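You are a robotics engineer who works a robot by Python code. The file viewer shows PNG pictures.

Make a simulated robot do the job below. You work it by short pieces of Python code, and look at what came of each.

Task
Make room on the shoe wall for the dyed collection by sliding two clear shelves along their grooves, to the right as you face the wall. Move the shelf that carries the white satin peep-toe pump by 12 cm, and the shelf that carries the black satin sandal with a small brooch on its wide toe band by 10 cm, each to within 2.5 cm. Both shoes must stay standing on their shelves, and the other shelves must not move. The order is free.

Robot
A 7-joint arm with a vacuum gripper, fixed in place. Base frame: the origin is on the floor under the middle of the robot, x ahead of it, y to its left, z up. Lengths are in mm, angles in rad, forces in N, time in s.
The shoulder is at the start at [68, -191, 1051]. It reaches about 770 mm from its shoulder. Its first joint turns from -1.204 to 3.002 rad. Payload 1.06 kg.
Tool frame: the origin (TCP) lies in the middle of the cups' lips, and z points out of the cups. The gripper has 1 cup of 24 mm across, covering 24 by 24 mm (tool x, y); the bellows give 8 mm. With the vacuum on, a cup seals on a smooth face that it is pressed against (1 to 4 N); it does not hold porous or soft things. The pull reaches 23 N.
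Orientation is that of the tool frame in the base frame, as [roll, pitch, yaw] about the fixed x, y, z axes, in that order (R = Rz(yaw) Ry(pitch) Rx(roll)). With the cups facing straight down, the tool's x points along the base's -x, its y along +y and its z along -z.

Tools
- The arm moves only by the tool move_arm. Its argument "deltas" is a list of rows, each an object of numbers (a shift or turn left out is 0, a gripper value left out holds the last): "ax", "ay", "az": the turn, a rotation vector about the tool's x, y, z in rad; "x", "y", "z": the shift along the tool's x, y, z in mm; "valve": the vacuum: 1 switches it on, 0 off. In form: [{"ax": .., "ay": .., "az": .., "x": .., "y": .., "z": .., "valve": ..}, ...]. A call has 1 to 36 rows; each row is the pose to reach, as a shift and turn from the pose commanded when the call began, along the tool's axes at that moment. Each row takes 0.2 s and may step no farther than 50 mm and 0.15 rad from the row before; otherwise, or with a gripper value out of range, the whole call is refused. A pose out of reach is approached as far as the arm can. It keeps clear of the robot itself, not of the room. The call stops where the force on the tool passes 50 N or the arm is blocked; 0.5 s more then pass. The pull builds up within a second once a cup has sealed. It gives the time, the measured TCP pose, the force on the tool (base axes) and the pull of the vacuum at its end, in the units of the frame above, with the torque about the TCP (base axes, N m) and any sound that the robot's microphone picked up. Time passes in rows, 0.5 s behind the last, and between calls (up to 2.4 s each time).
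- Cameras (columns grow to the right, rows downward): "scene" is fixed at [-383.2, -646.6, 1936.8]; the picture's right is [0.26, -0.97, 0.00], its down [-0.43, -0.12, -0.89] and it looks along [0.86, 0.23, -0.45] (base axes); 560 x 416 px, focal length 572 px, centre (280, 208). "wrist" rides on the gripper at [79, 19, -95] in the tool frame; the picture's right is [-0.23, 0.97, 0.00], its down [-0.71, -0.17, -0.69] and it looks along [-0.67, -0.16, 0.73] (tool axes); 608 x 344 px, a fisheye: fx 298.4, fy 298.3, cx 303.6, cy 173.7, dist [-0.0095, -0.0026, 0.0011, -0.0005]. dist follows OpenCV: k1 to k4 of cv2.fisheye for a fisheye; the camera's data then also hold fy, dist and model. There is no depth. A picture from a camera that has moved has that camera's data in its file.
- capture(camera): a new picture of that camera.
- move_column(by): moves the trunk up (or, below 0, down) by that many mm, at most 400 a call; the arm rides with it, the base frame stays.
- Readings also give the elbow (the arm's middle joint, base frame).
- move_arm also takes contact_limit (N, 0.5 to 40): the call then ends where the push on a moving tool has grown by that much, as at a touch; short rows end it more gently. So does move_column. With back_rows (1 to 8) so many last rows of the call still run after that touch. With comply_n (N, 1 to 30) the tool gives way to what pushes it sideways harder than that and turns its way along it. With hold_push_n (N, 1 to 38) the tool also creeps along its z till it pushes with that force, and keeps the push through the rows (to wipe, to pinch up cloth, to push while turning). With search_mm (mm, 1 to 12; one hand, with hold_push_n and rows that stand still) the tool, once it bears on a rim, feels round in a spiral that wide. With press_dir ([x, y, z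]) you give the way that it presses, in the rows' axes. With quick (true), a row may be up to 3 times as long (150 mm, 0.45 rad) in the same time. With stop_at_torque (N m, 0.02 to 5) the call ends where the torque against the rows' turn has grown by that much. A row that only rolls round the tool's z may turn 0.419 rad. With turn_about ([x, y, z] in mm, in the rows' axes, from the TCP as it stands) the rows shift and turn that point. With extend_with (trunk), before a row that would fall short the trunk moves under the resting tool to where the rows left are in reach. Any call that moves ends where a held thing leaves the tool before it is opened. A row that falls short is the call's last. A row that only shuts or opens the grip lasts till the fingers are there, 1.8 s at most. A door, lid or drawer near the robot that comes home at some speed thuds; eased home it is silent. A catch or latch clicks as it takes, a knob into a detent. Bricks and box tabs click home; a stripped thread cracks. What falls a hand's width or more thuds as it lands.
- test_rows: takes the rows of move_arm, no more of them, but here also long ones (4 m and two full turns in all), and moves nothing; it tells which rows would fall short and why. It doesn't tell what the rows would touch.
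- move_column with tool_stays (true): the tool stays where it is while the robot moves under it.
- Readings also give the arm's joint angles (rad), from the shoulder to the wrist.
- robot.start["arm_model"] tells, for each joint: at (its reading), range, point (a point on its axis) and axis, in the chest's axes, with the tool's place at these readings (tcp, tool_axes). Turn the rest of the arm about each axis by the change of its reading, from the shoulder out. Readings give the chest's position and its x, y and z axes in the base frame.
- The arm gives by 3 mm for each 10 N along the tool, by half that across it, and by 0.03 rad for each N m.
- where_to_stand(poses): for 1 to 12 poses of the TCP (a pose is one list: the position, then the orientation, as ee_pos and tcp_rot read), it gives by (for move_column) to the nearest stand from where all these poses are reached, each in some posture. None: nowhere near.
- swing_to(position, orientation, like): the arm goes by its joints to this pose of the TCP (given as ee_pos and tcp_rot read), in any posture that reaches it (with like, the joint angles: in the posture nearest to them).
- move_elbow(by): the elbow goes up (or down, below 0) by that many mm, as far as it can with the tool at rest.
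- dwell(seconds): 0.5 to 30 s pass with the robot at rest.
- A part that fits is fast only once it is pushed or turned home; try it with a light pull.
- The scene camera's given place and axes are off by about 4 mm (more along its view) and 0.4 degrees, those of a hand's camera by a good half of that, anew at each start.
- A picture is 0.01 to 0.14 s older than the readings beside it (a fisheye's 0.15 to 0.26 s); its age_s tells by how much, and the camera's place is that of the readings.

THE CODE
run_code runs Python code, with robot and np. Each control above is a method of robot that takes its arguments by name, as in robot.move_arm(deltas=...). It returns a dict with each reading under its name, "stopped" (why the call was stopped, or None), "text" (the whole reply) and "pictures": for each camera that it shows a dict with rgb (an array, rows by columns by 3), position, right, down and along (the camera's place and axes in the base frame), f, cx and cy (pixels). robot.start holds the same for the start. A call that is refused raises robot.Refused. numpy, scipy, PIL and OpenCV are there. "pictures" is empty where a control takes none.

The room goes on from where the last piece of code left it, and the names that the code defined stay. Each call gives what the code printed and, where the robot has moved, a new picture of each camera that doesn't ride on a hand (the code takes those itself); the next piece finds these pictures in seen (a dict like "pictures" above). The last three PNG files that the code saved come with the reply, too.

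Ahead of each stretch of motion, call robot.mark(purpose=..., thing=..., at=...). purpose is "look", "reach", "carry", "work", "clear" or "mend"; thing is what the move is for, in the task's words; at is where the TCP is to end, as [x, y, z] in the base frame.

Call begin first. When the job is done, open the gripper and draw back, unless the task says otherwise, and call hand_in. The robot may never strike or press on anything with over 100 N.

Request:
begin()

```text
The code runs in /workdir/runs/start0.
time: 0.0
ee_pos: [250.6, -182.4, 1265.4]
tcp_rot: [-3.141, 0.0, 3.139]
contact_force: [0.7, -1.1, -0.3]
wrist_torque: [0.02, -0.01, 0.01]
pull: 0.2
joint angles: [0.585, 2.513, 0.679, 1.559, -0.48, 2.011, -2.553]
elbow: [72.1, -353.0, 1305.8]
trunk travel left (down, up): [-346.0, 146.0]
chest position: [50.6, 0.4, 1060.6]
chest axes: [[0.8663, 0.0, -0.4995], [0.0, 1.0, 0.0], [0.4995, 0.0, 0.8663]]
at 0 s; pictures: scene
```

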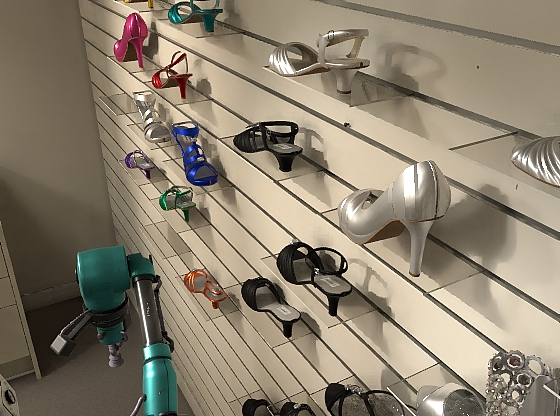

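```python
from PIL import Image
import cv2
s=robot.start
for k,v in s.items():
    if k!='pictures': print(k,v)
for k,v in s['pictures'].items():
    print(k,{a:b for a,b in v.items() if a!='rgb'})
sc0=s['pictures']['scene']
Image.fromarray(sc0['rgb']).resize((1680,1248),Image.LANCZOS).save('s0.png')
w=robot.capture(camera='wrist')
w0=w['pictures']['wrist']
print({a:b for a,b in w0.items() if a!='rgb'})
Image.fromarray(w0['rgb']).resize((1216,688),Image.LANCZOS).save('w0.png')
```

```text
stopped None
text time: 0.0
ee_pos: [250.6, -182.4, 1265.4]
tcp_rot: [-3.141, 0.0, 3.139]
contact_force: [0.7, -1.1, -0.3]
wrist_torque: [0.02, -0.01, 0.01]
pull: 0.2
joint angles: [0.585, 2.513, 0.679, 1.559, -0.48, 2.011, -2.553]
elbow: [72.1, -353.0, 1305.8]
trunk travel left (down, up): [-346.0, 146.0]
chest position: [50.6, 0.4, 1060.6]
chest axes: [[0.8663, 0.0, -0.4995], [0.0, 1.0, 0.0], [0.4995, 0.0, 0.8663]]
time 0.0
ee_pos [250.6, -182.4, 1265.4]
tcp_rot [-3.141, 0.0, 3.139]
contact_force [0.7, -1.1, -0.3]
wrist_torque [0.02, -0.01, 0.01]
pull 0.2
joint angles [0.585, 2.513, 0.679, 1.559, -0.48, 2.011, -2.553]
elbow [72.1, -353.0, 1305.8]
trunk travel left (down, up) [-346.0, 146.0]
chest position [50.6, 0.4, 1060.6]
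chest axes [[0.8663, 0.0, -0.4995], [0.0, 1.0, 0.0], [0.4995, 0.0, 0.8663]]
arm_model {'at': [0.58451, 2.51397, 0.67893, 1.55806, -0.47962, 2.00992, -2.55359], 'range': [[-1.15192, 2.96706], [-0.40143, 2.56563], [-2.56563, 2.56563], [0.03491, 2.51327], [-2.86234, 2.86234], [-2.00713, 2.00713], [-3.00197, 3.00197]], 'point': [[20.0, -124.4, 0.0], [20.0, -191.4, 0.0], [-20.4, -244.6, 61.1], [-101.9, -353.9, 224.8], [-75.7, -326.4, 310.3], [-20.9, -182.1, 435.0], [6.6, -182.1, 387.4]], 'axis': [[0.0, -1.0, 0.0], [-0.834, 0.0, -0.5518], [-0.4466, -0.5872, 0.675], [-0.7759, 0.6299, 0.0347], [0.4399, 0.5007, 0.7455], [-0.4796, 0.8328, -0.2764], [0.5002, 0.0006, -0.8659]], 'slides': [False, False, False, False, False, False, False], 'tcp': [70.6, -182.0, 276.6], 'tool_axes': [[-0.8659, 0.0014, -0.5002], [0.0009, 1.0, 0.0013], [0.5002, 0.0006, -0.8659]]}
scene {'position': array([-383.2, -646.6, 1936.8]), 'right': array([ 0.2611, -0.9653,  0.    ]), 'down': array([-0.4342, -0.1175, -0.8931]), 'along': array([ 0.8621,  0.2332, -0.4498]), 'f': 571.5, 'cx': 280.0, 'cy': 208.0, 'age_s': 0.088}
wrist {'position': array([ 169.8, -162.9, 1360.6]), 'right': array([ 0.2376,  0.9713, -0.0013]), 'down': array([ 0.707 , -0.1721,  0.686 ]), 'along': array([ 0.6661, -0.164 , -0.7277]), 'f': 298.4, 'cx': 303.6, 'cy': 173.7, 'fy': 298.3, 'dist': array([-0.0095, -0.0026,  0.0011, -0.0005]), 'model': 'fisheye', 'age_s': 0.203}
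{'position': array([ 169.8, -162.9, 1360.6]), 'right': array([ 0.2376,  0.9713, -0.0013]), 'down': array([ 0.707 , -0.1721,  0.686 ]), 'along': array([ 0.6661, -0.164 , -0.7277]), 'f': 298.4, 'cx': 303.6, 'cy': 173.7, 'fy': 298.3, 'dist': array([-0.0095, -0.0026,  0.0011, -0.0005]), 'model': 'fisheye', 'age_s': 0.203}
at 0 s; pictures: s0.png, w0.png
```

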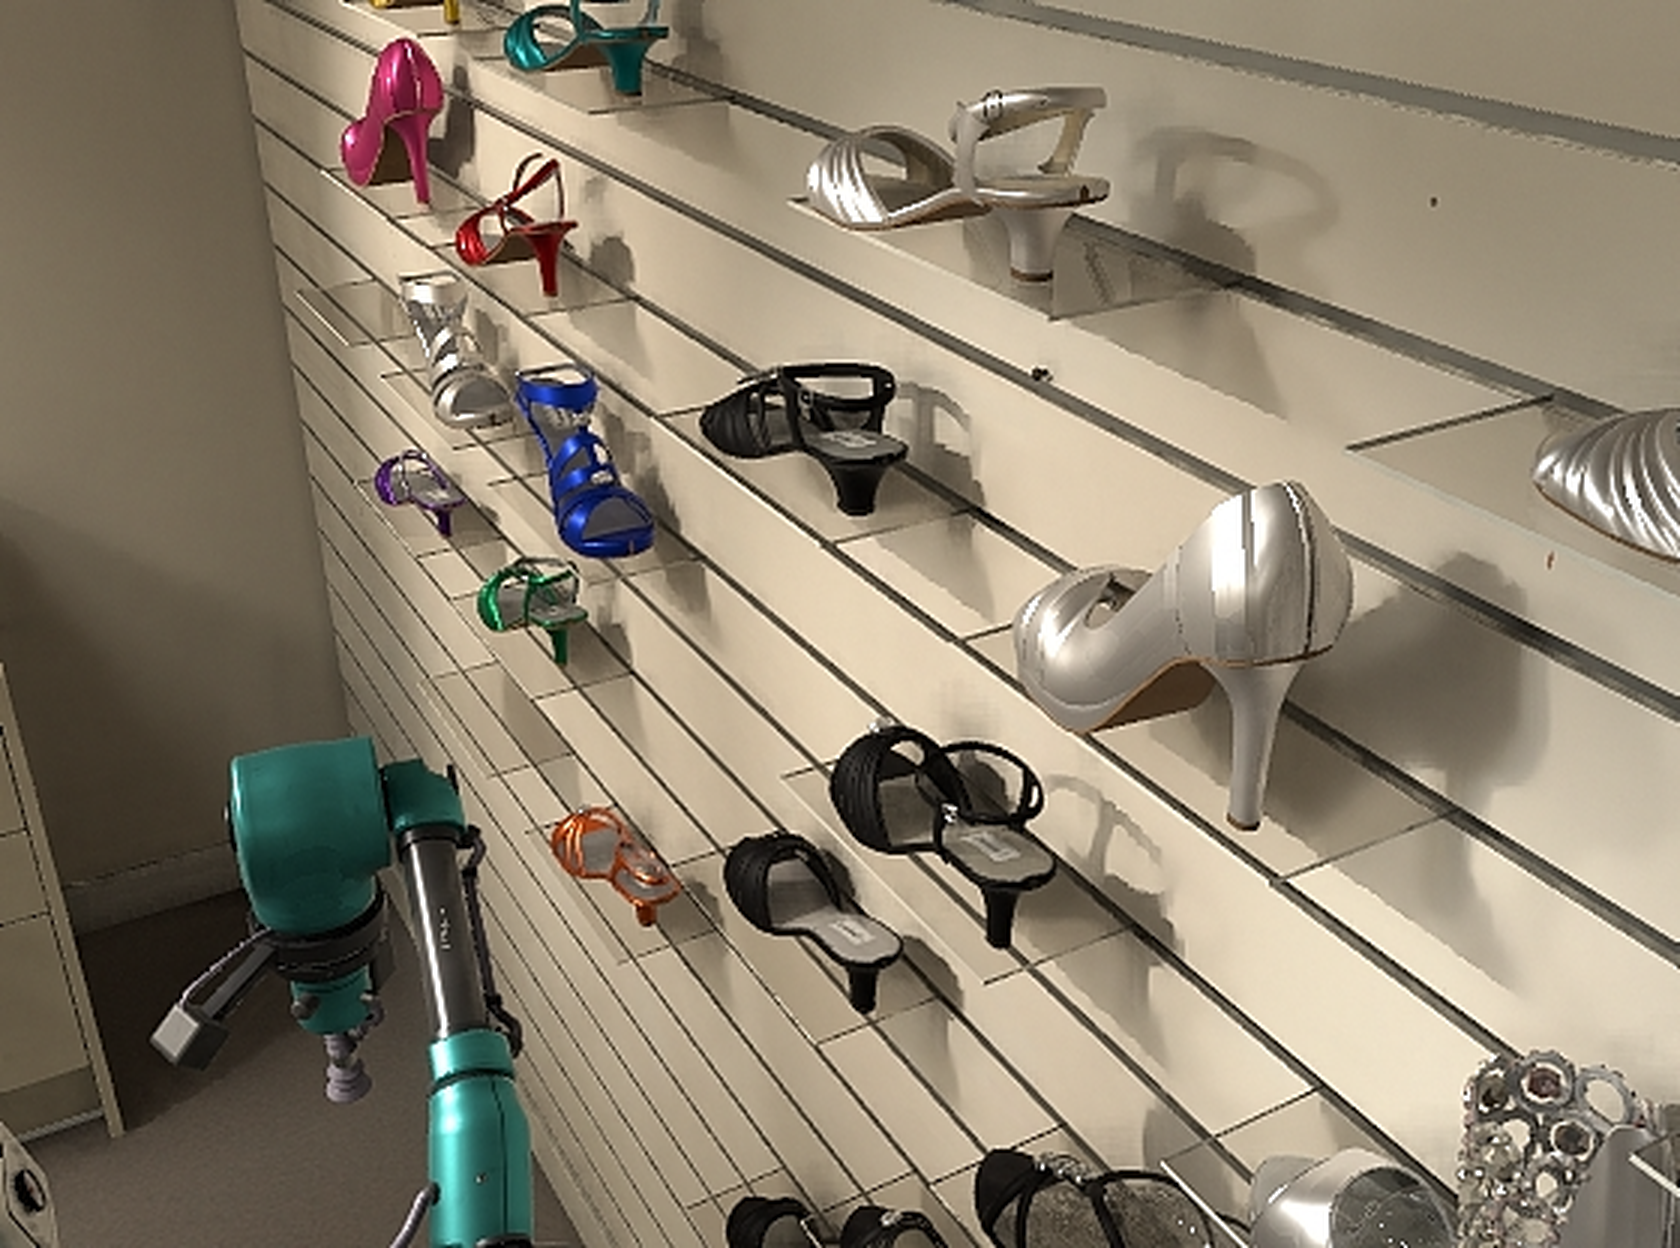

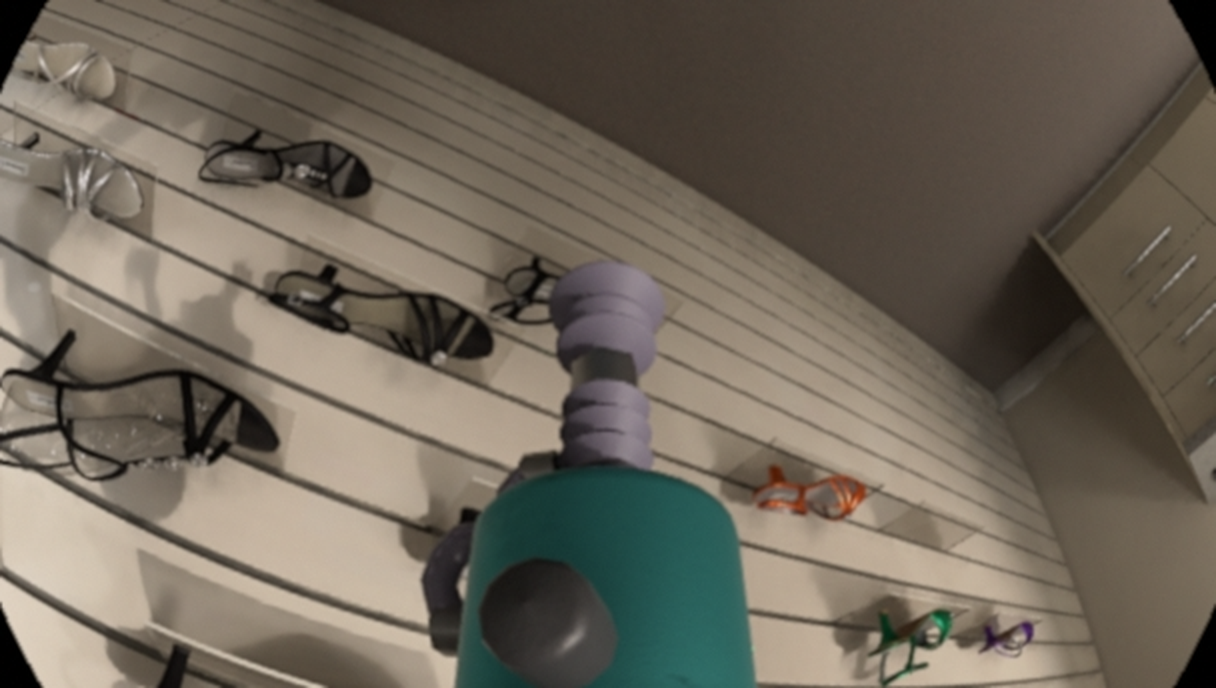

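```python
from PIL import ImageDraw
def crop(img,box,sc,name,grid=10):
    x0,y0,x1,y1=box
    im=Image.fromarray(np.clip(img,0,255).astype(np.uint8)).crop(box).resize(((x1-x0)*sc,(y1-y0)*sc),Image.BICUBIC)
    d=ImageDraw.Draw(im)
    for x in range((x0//grid+1)*grid,x1,grid):
        X=(x-x0+0.5)*sc; d.line([(X,0),(X,8)],fill='red'); d.text((X+2,8),str(x),fill='red')
    for y in range((y0//grid+1)*grid,y1,grid):
        Y=(y-y0+0.5)*sc; d.line([(0,Y),(8,Y)],fill='red'); d.text((10,Y-5),str(y),fill='red')
    im.save(name); return im
ims=[robot.capture(camera='scene')['pictures']['scene']['rgb'].astype(float) for i in range(6)]
S0=np.mean(ims,0)
print(np.std(ims,0).mean())
crop(S0,(300,140,510,320),7,'a.png')
crop(S0,(225,220,405,370),8,'b.png')
crop(S0,(200,100,350,200),9,'c.png')
```

```text
0.6756121185383753
at 0 s; pictures: a.png, b.png, c.png
```

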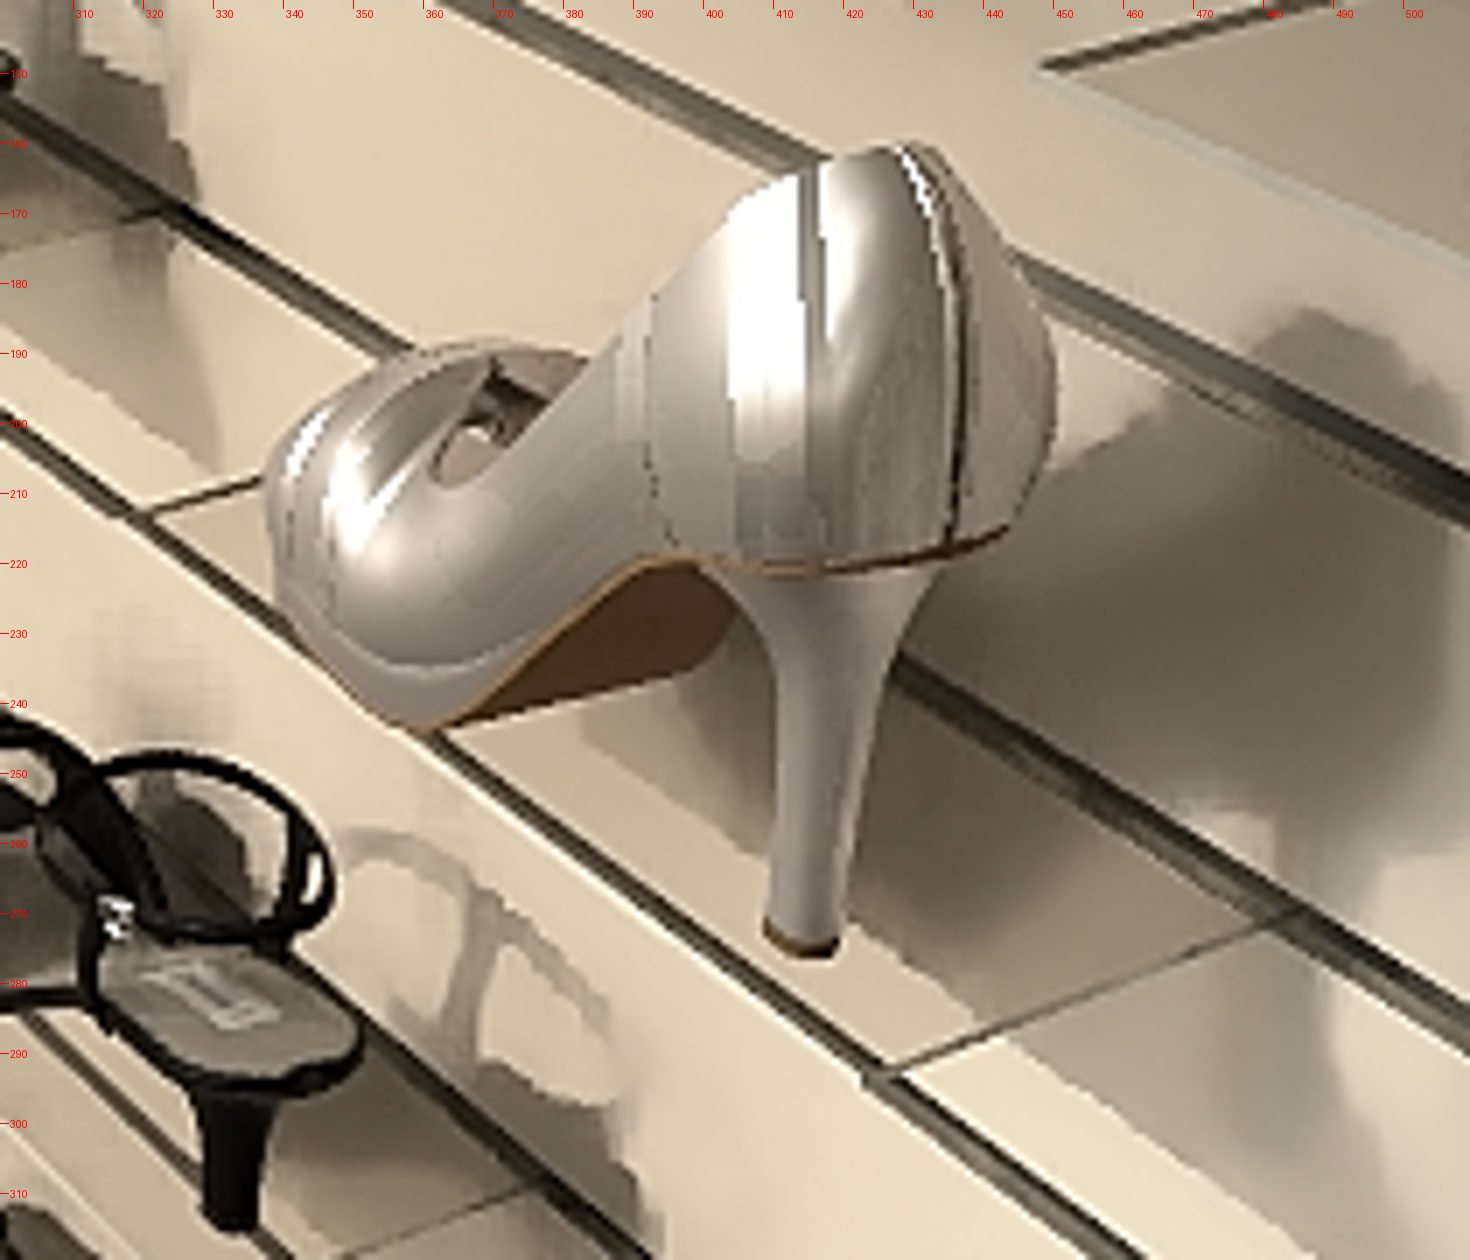

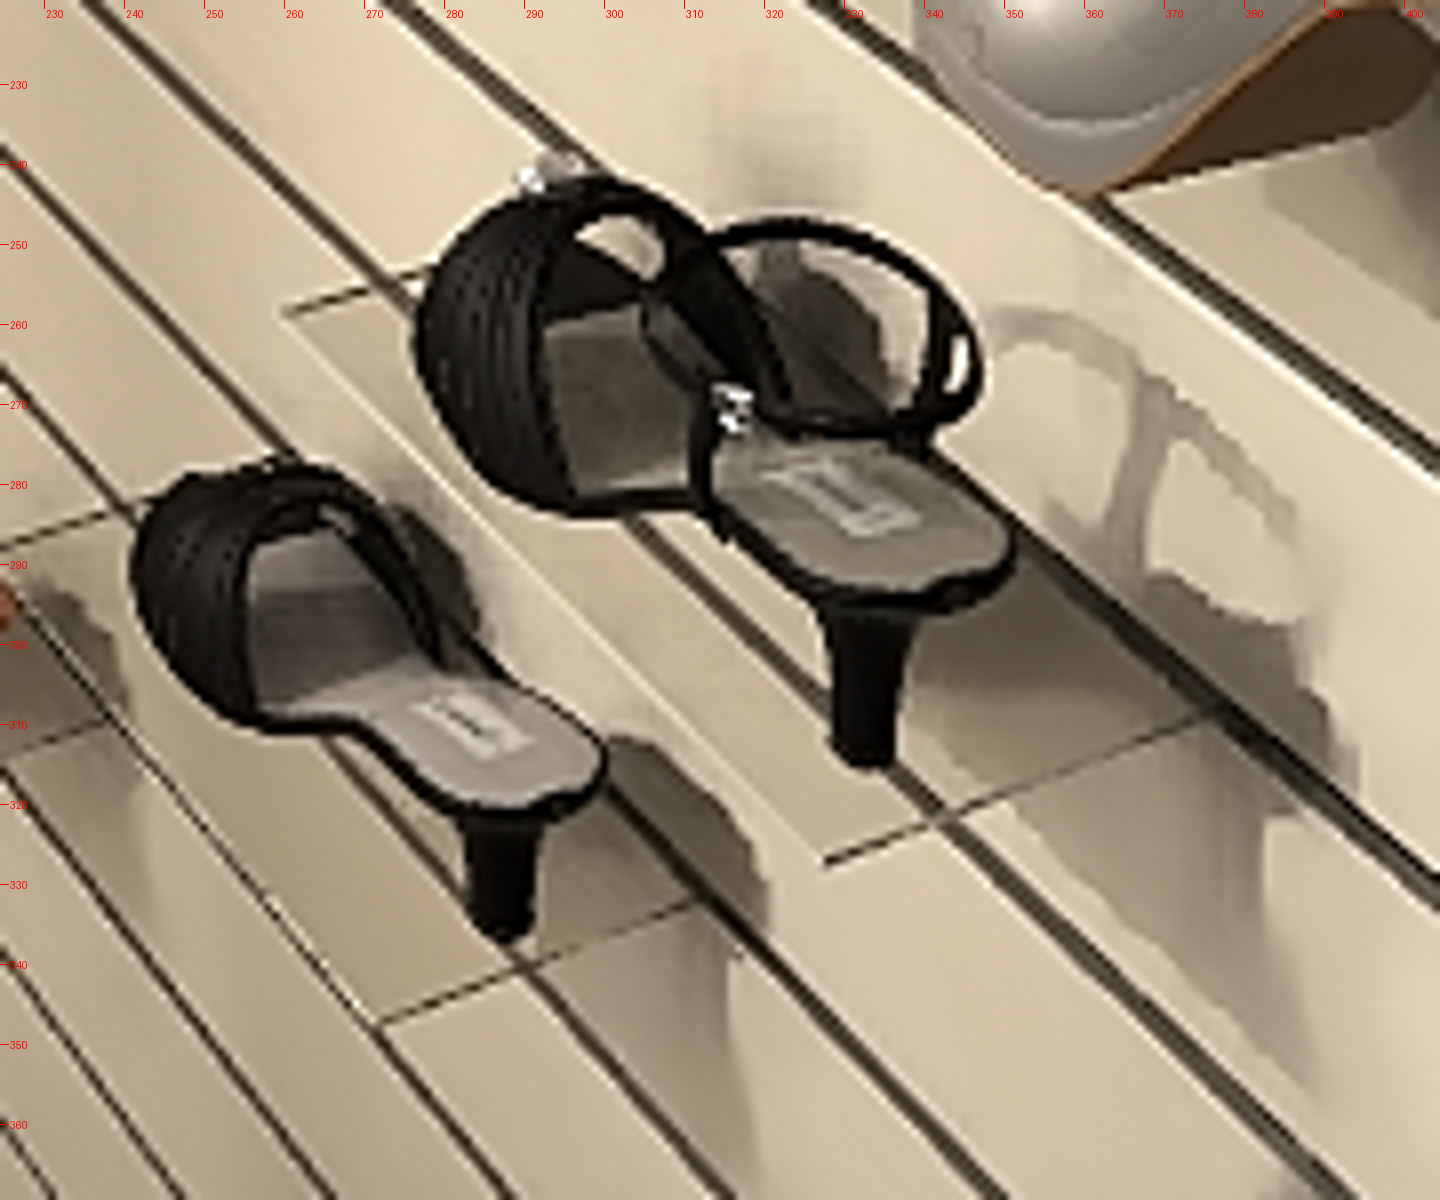

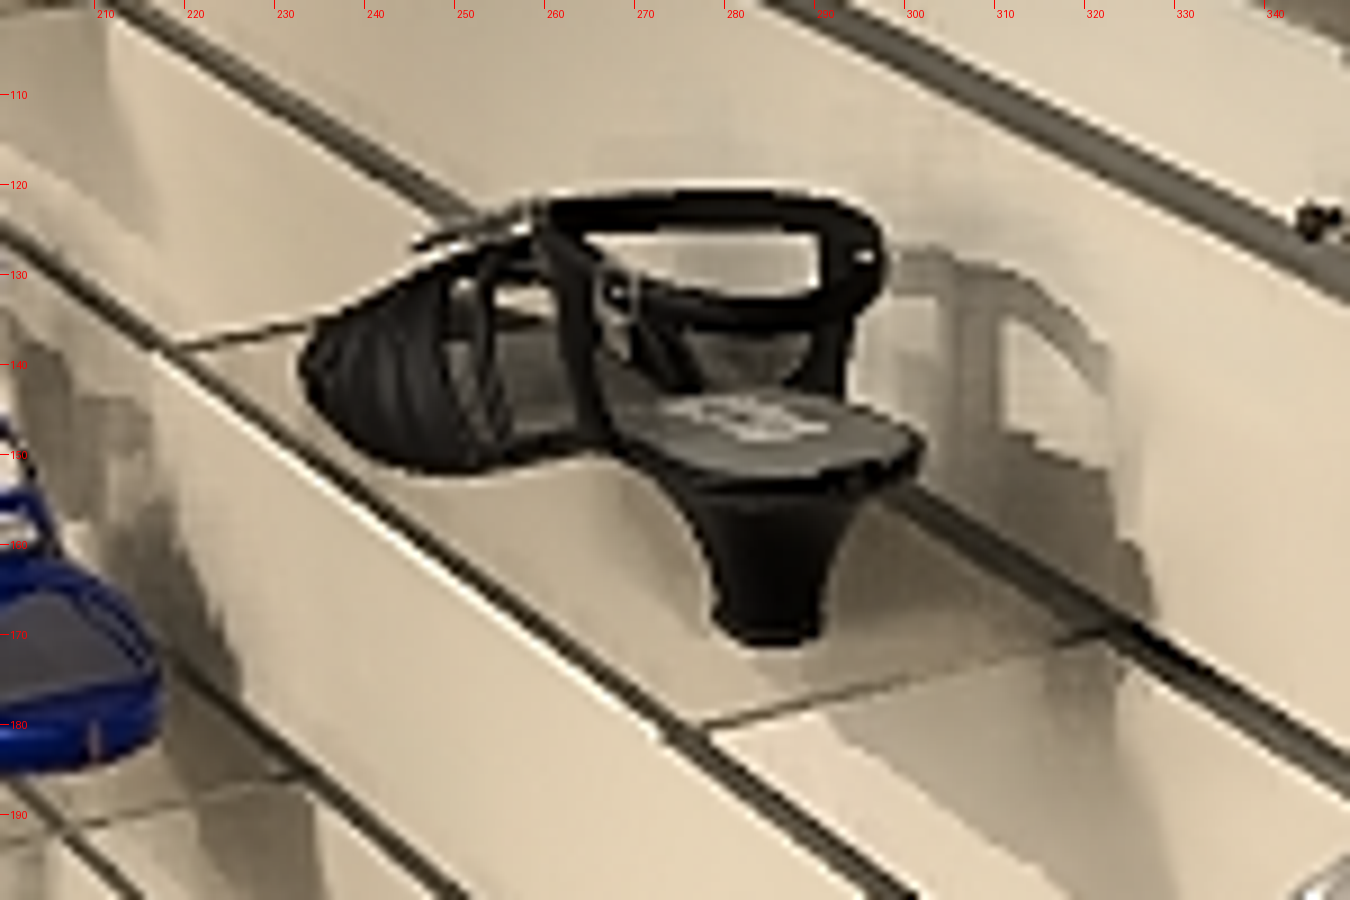

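```python
ims=[robot.capture(camera='wrist')['pictures']['wrist']['rgb'].astype(float) for i in range(6)]
W0=np.mean(ims,0)
crop(W0*1.4,(350,200,550,344),7,'a.png')
crop(W0*1.4,(0,100,280,344),5,'b.png')
crop(S0,(110,140,260,330),7,'c.png')
def ray(c,u,v):
    if c.get('model')=='fisheye':
        K=np.array([[c['f'],0,c['cx']],[0,c['fy'],c['cy']],[0,0,1]])
        x=(u-c['cx'])/c['f']; y=(v-c['cy'])/c['fy']; td=np.hypot(x,y); t=td; k=c['dist']
        for i in range(20):
            t=td/(1+k[0]*t**2+k[1]*t**4+k[2]*t**6+k[3]*t**8)
        d=np.array([np.sin(t)*x/max(td,1e-9),np.sin(t)*y/max(td,1e-9),np.cos(t)])
    else:
        d=np.array([(u-c['cx'])/c['f'],(v-c['cy'])/c['f'],1.])
    r=d[0]*np.array(c['right'])+d[1]*np.array(c['down'])+d[2]*np.array(c['along'])
    return r/np.linalg.norm(r)
def proj(c,P):
    P=np.atleast_2d(P)-np.array(c['position'])
    x=P@c['right'];y=P@c['down'];z=P@c['along']
    if c.get('model')=='fisheye':
        r=np.hypot(x,y);t=np.arctan2(r,z);k=c['dist']
        td=t*(1+k[0]*t**2+k[1]*t**4+k[2]*t**6+k[3]*t**8)
        td=np.where(t>1.6,10,td)
        return np.c_[c['cx']+c['f']*td*x/r,c['cy']+c['fy']*td*y/r]
    z=np.where(z<1,np.nan,z)
    return np.c_[c['cx']+c['f']*x/z,c['cy']+c['f']*y/z]
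def tri(obs):
    A=np.zeros((3,3));b=np.zeros(3)
    for c,u,v in obs:
        r=ray(c,u,v);M=np.eye(3)-np.outer(r,r);A+=M;b+=M@c['position']
    P=np.linalg.solve(A,b)
    return P,[np.round(proj(c,P)[0]-[u,v],1) for c,u,v in obs]
```

```text
at 0 s; pictures: a.png, b.png, c.png
```

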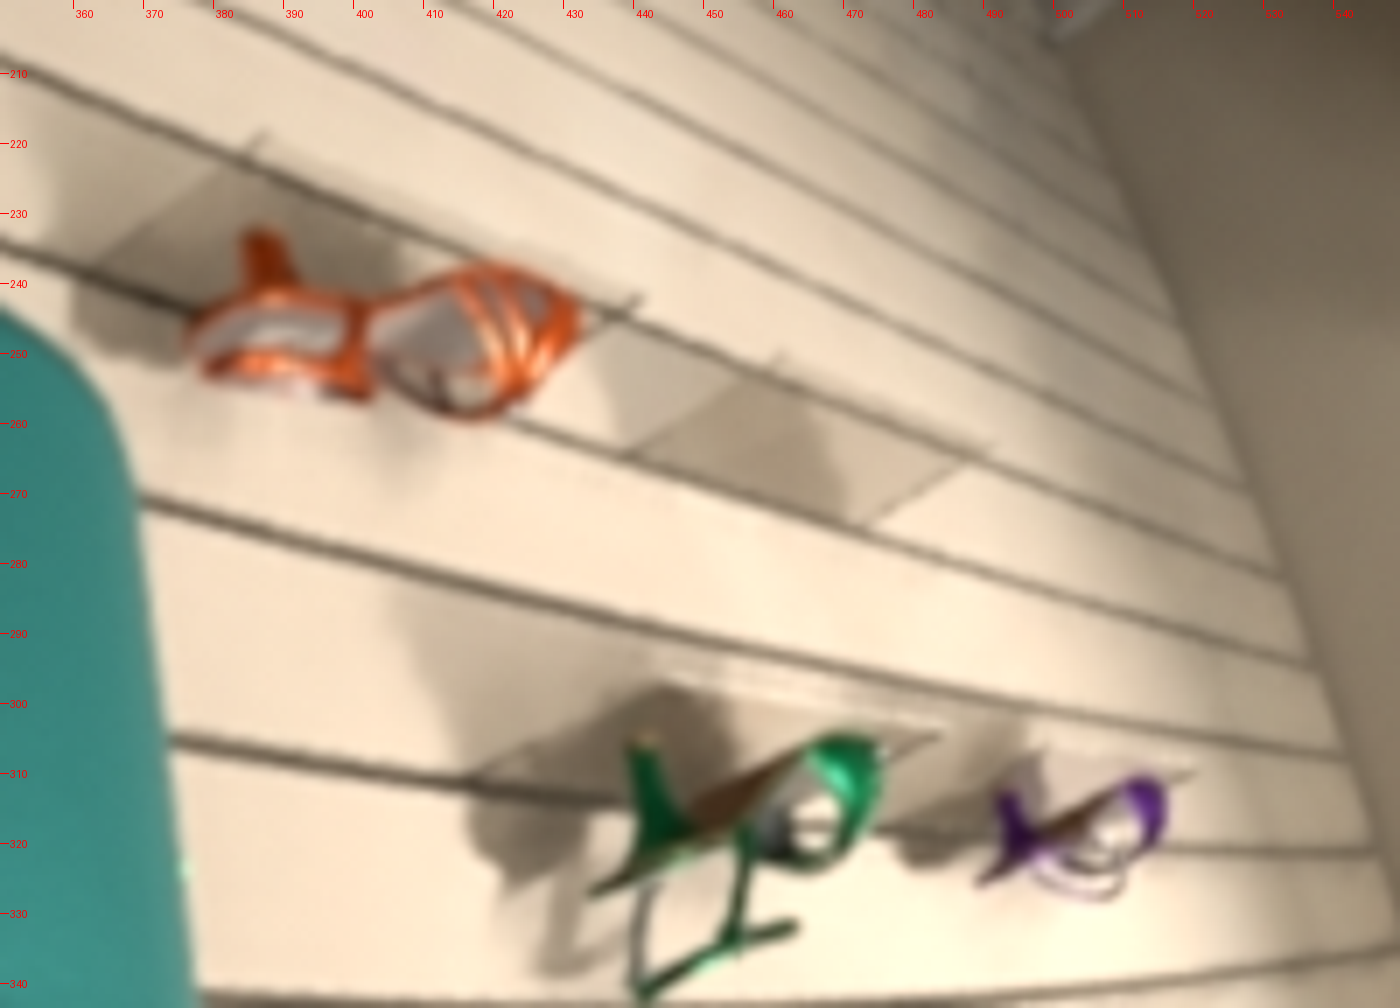

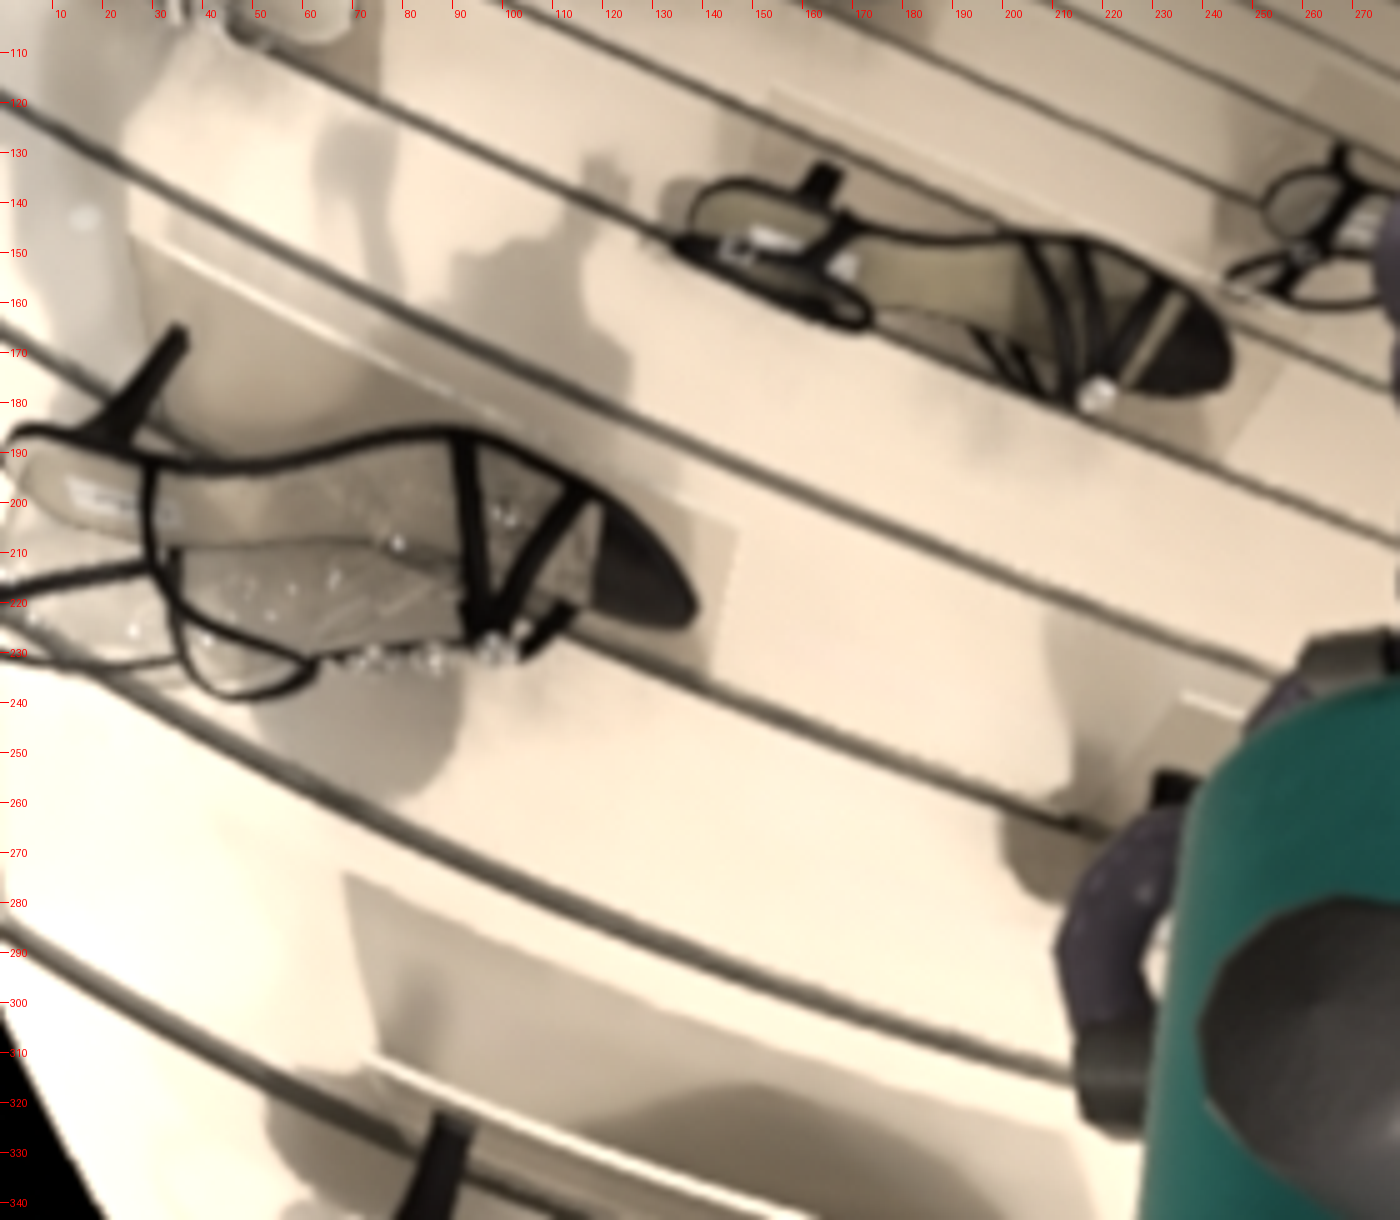

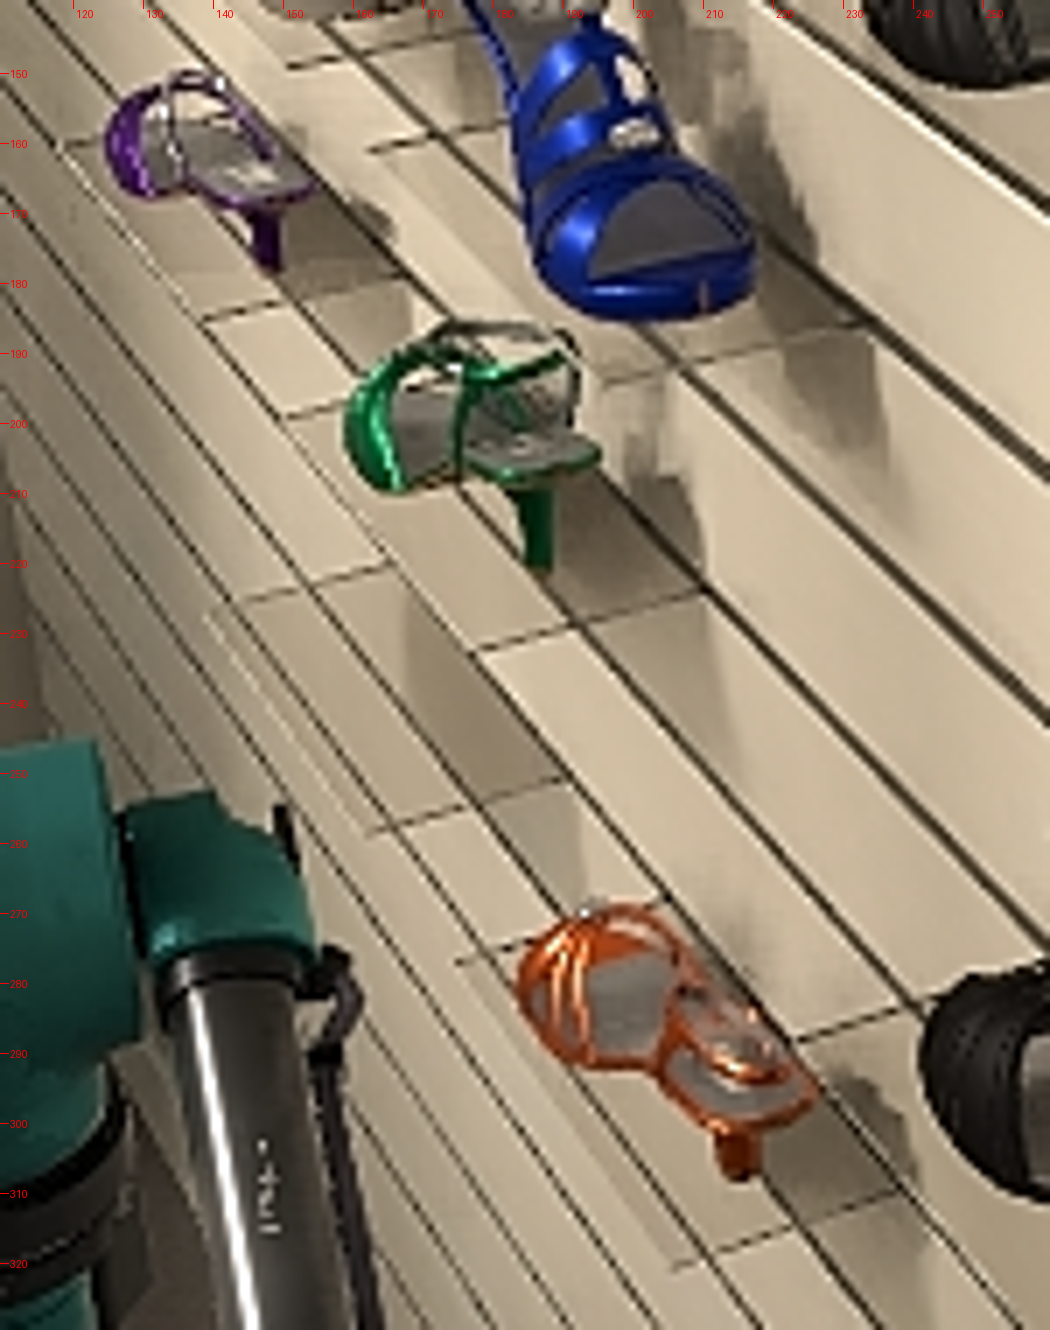

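```python
pairs={'or_heel':((215,307),(386.5,233)),'or_FR':((205.3,321),(387.5,218.5)),'or_FL':((174.5,277.3),(441.5,242)),'or_BR':((238,309.5),(361,239)),
'e_FR':((161.7,258.5),(462,249.5)),'e_BR':((190.7,250.5),(438.5,265)),'e_FL':((139,226.5),(492,263)),'e_BL':((165.5,220.3),(472.5,275.5)),
'g_heel':((186.3,221),(441,305)),'g_FL':((149,199.7),(484,304.5)),'g_BR':((210,223.7),(416,312)),'p_heel':((147.7,178),(493.5,312)),'p_FL':((118,160.5),(520.5,310)),
'mule_FR':((271,347.7),(236,238)),'mule_heel':((287,336),(234.5,254)),'br_FR':((327.5,327.3),(73.5,311)),'br_heel':((332.5,314),(90.5,323))}
for k,(a,b) in pairs.items():
    P,e=tri([(sc0,*a),(w0,*b)]);print(k,P.round(0),e)
```

```text
or_heel [930. -89. 872.] [array([0.7, 4.7]), array([2.1, 4.1])]
or_FR [856. -85. 873.] [array([0.3, 4.8]), array([2. , 4.5])]
or_FL [1092.  118.  843.] [array([1.7, 3.4]), array([2.4, 2.5])]
or_BR [ 916. -167.  887.] [array([0.6, 4.9]), array([2. , 4.4])]
e_FR [1245.  240.  809.] [array([2. , 2.5]), array([2.2, 1.5])]
e_BR [1264.  130.  847.] [array([2. , 3.2]), array([2.5, 2.1])]
e_FL [1473.  454.  799.] [array([1.7, 1.1]), array([1.5, 0.4])]
e_BL [1504.  346.  825.] [array([1.8, 1.5]), array([1.7, 0.7])]
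g_heel [1109.   63. 1063.] [array([2.1, 2.2]), array([2.5, 1.5])]
g_FL [1224.  252. 1064.] [array([2.3, 1.4]), array([2.2, 0.6])]
g_BR [1091.  -25. 1074.] [array([1.9, 2.4]), array([2.3, 1.7])]
p_heel [1419.  359. 1053.] [array([1.6, 0.8]), array([1.4, 0.2])]
p_FL [1547.  556. 1056.] [array([1.7, 0.5]), array([ 1.3, -0. ])]
mule_FR [ 554. -372. 1088.] [array([-0.3,  5.6]), array([1.9, 6.7])]
mule_heel [ 602. -397. 1088.] [array([0.1, 5.3]), array([1.9, 5.9])]
br_FR [ 407. -520. 1293.] [array([0.4, 4.8]), array([2. , 6.1])]
br_heel [ 443. -522. 1295.] [array([0.6, 5.1]), array([2.2, 6.2])]
at 0 s; pictures: none, as the robot has not moved
```

```python
from scipy.ndimage import map_coordinates, gaussian_filter1d
from scipy.spatial.transform import Rotation as Rot
from scipy.optimize import least_squares
def wallaxes(psi):
    L=np.array([np.cos(psi),np.sin(psi),0]); 
    return -L, np.array([-np.sin(psi),np.cos(psi),0])   # right, outward normal
def rect(c,img,psi,D,s0,s1,z0,z1,res,off=0):
    r,n=wallaxes(psi)
    ss,zz=np.meshgrid(np.arange(s0,s1,res),np.arange(z1,z0,-res))
    P=ss.reshape(-1,1)*r+(off-D)*n+zz.reshape(-1,1)*np.array([0,0,1.])
    uv=np.nan_to_num(proj(c,P),nan=-10).astype(np.float32)
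    return cv2.remap(np.clip(img,0,255).astype(np.uint8),uv[:,0].reshape(ss.shape),uv[:,1].reshape(ss.shape),cv2.INTER_CUBIC)
a=rect(sc0,S0,np.radians(43.3),750,-1800,900,0,2000,2)
b=rect(w0,W0*1.3,np.radians(43.3),750,-1800,900,0,2000,2)
Image.fromarray(a).save('a.png');Image.fromarray(b).save('b.png')
crop(S0,(40,235,190,416),7,'c.png')
```

```text
at 0 s; pictures: a.png, b.png, c.png
```

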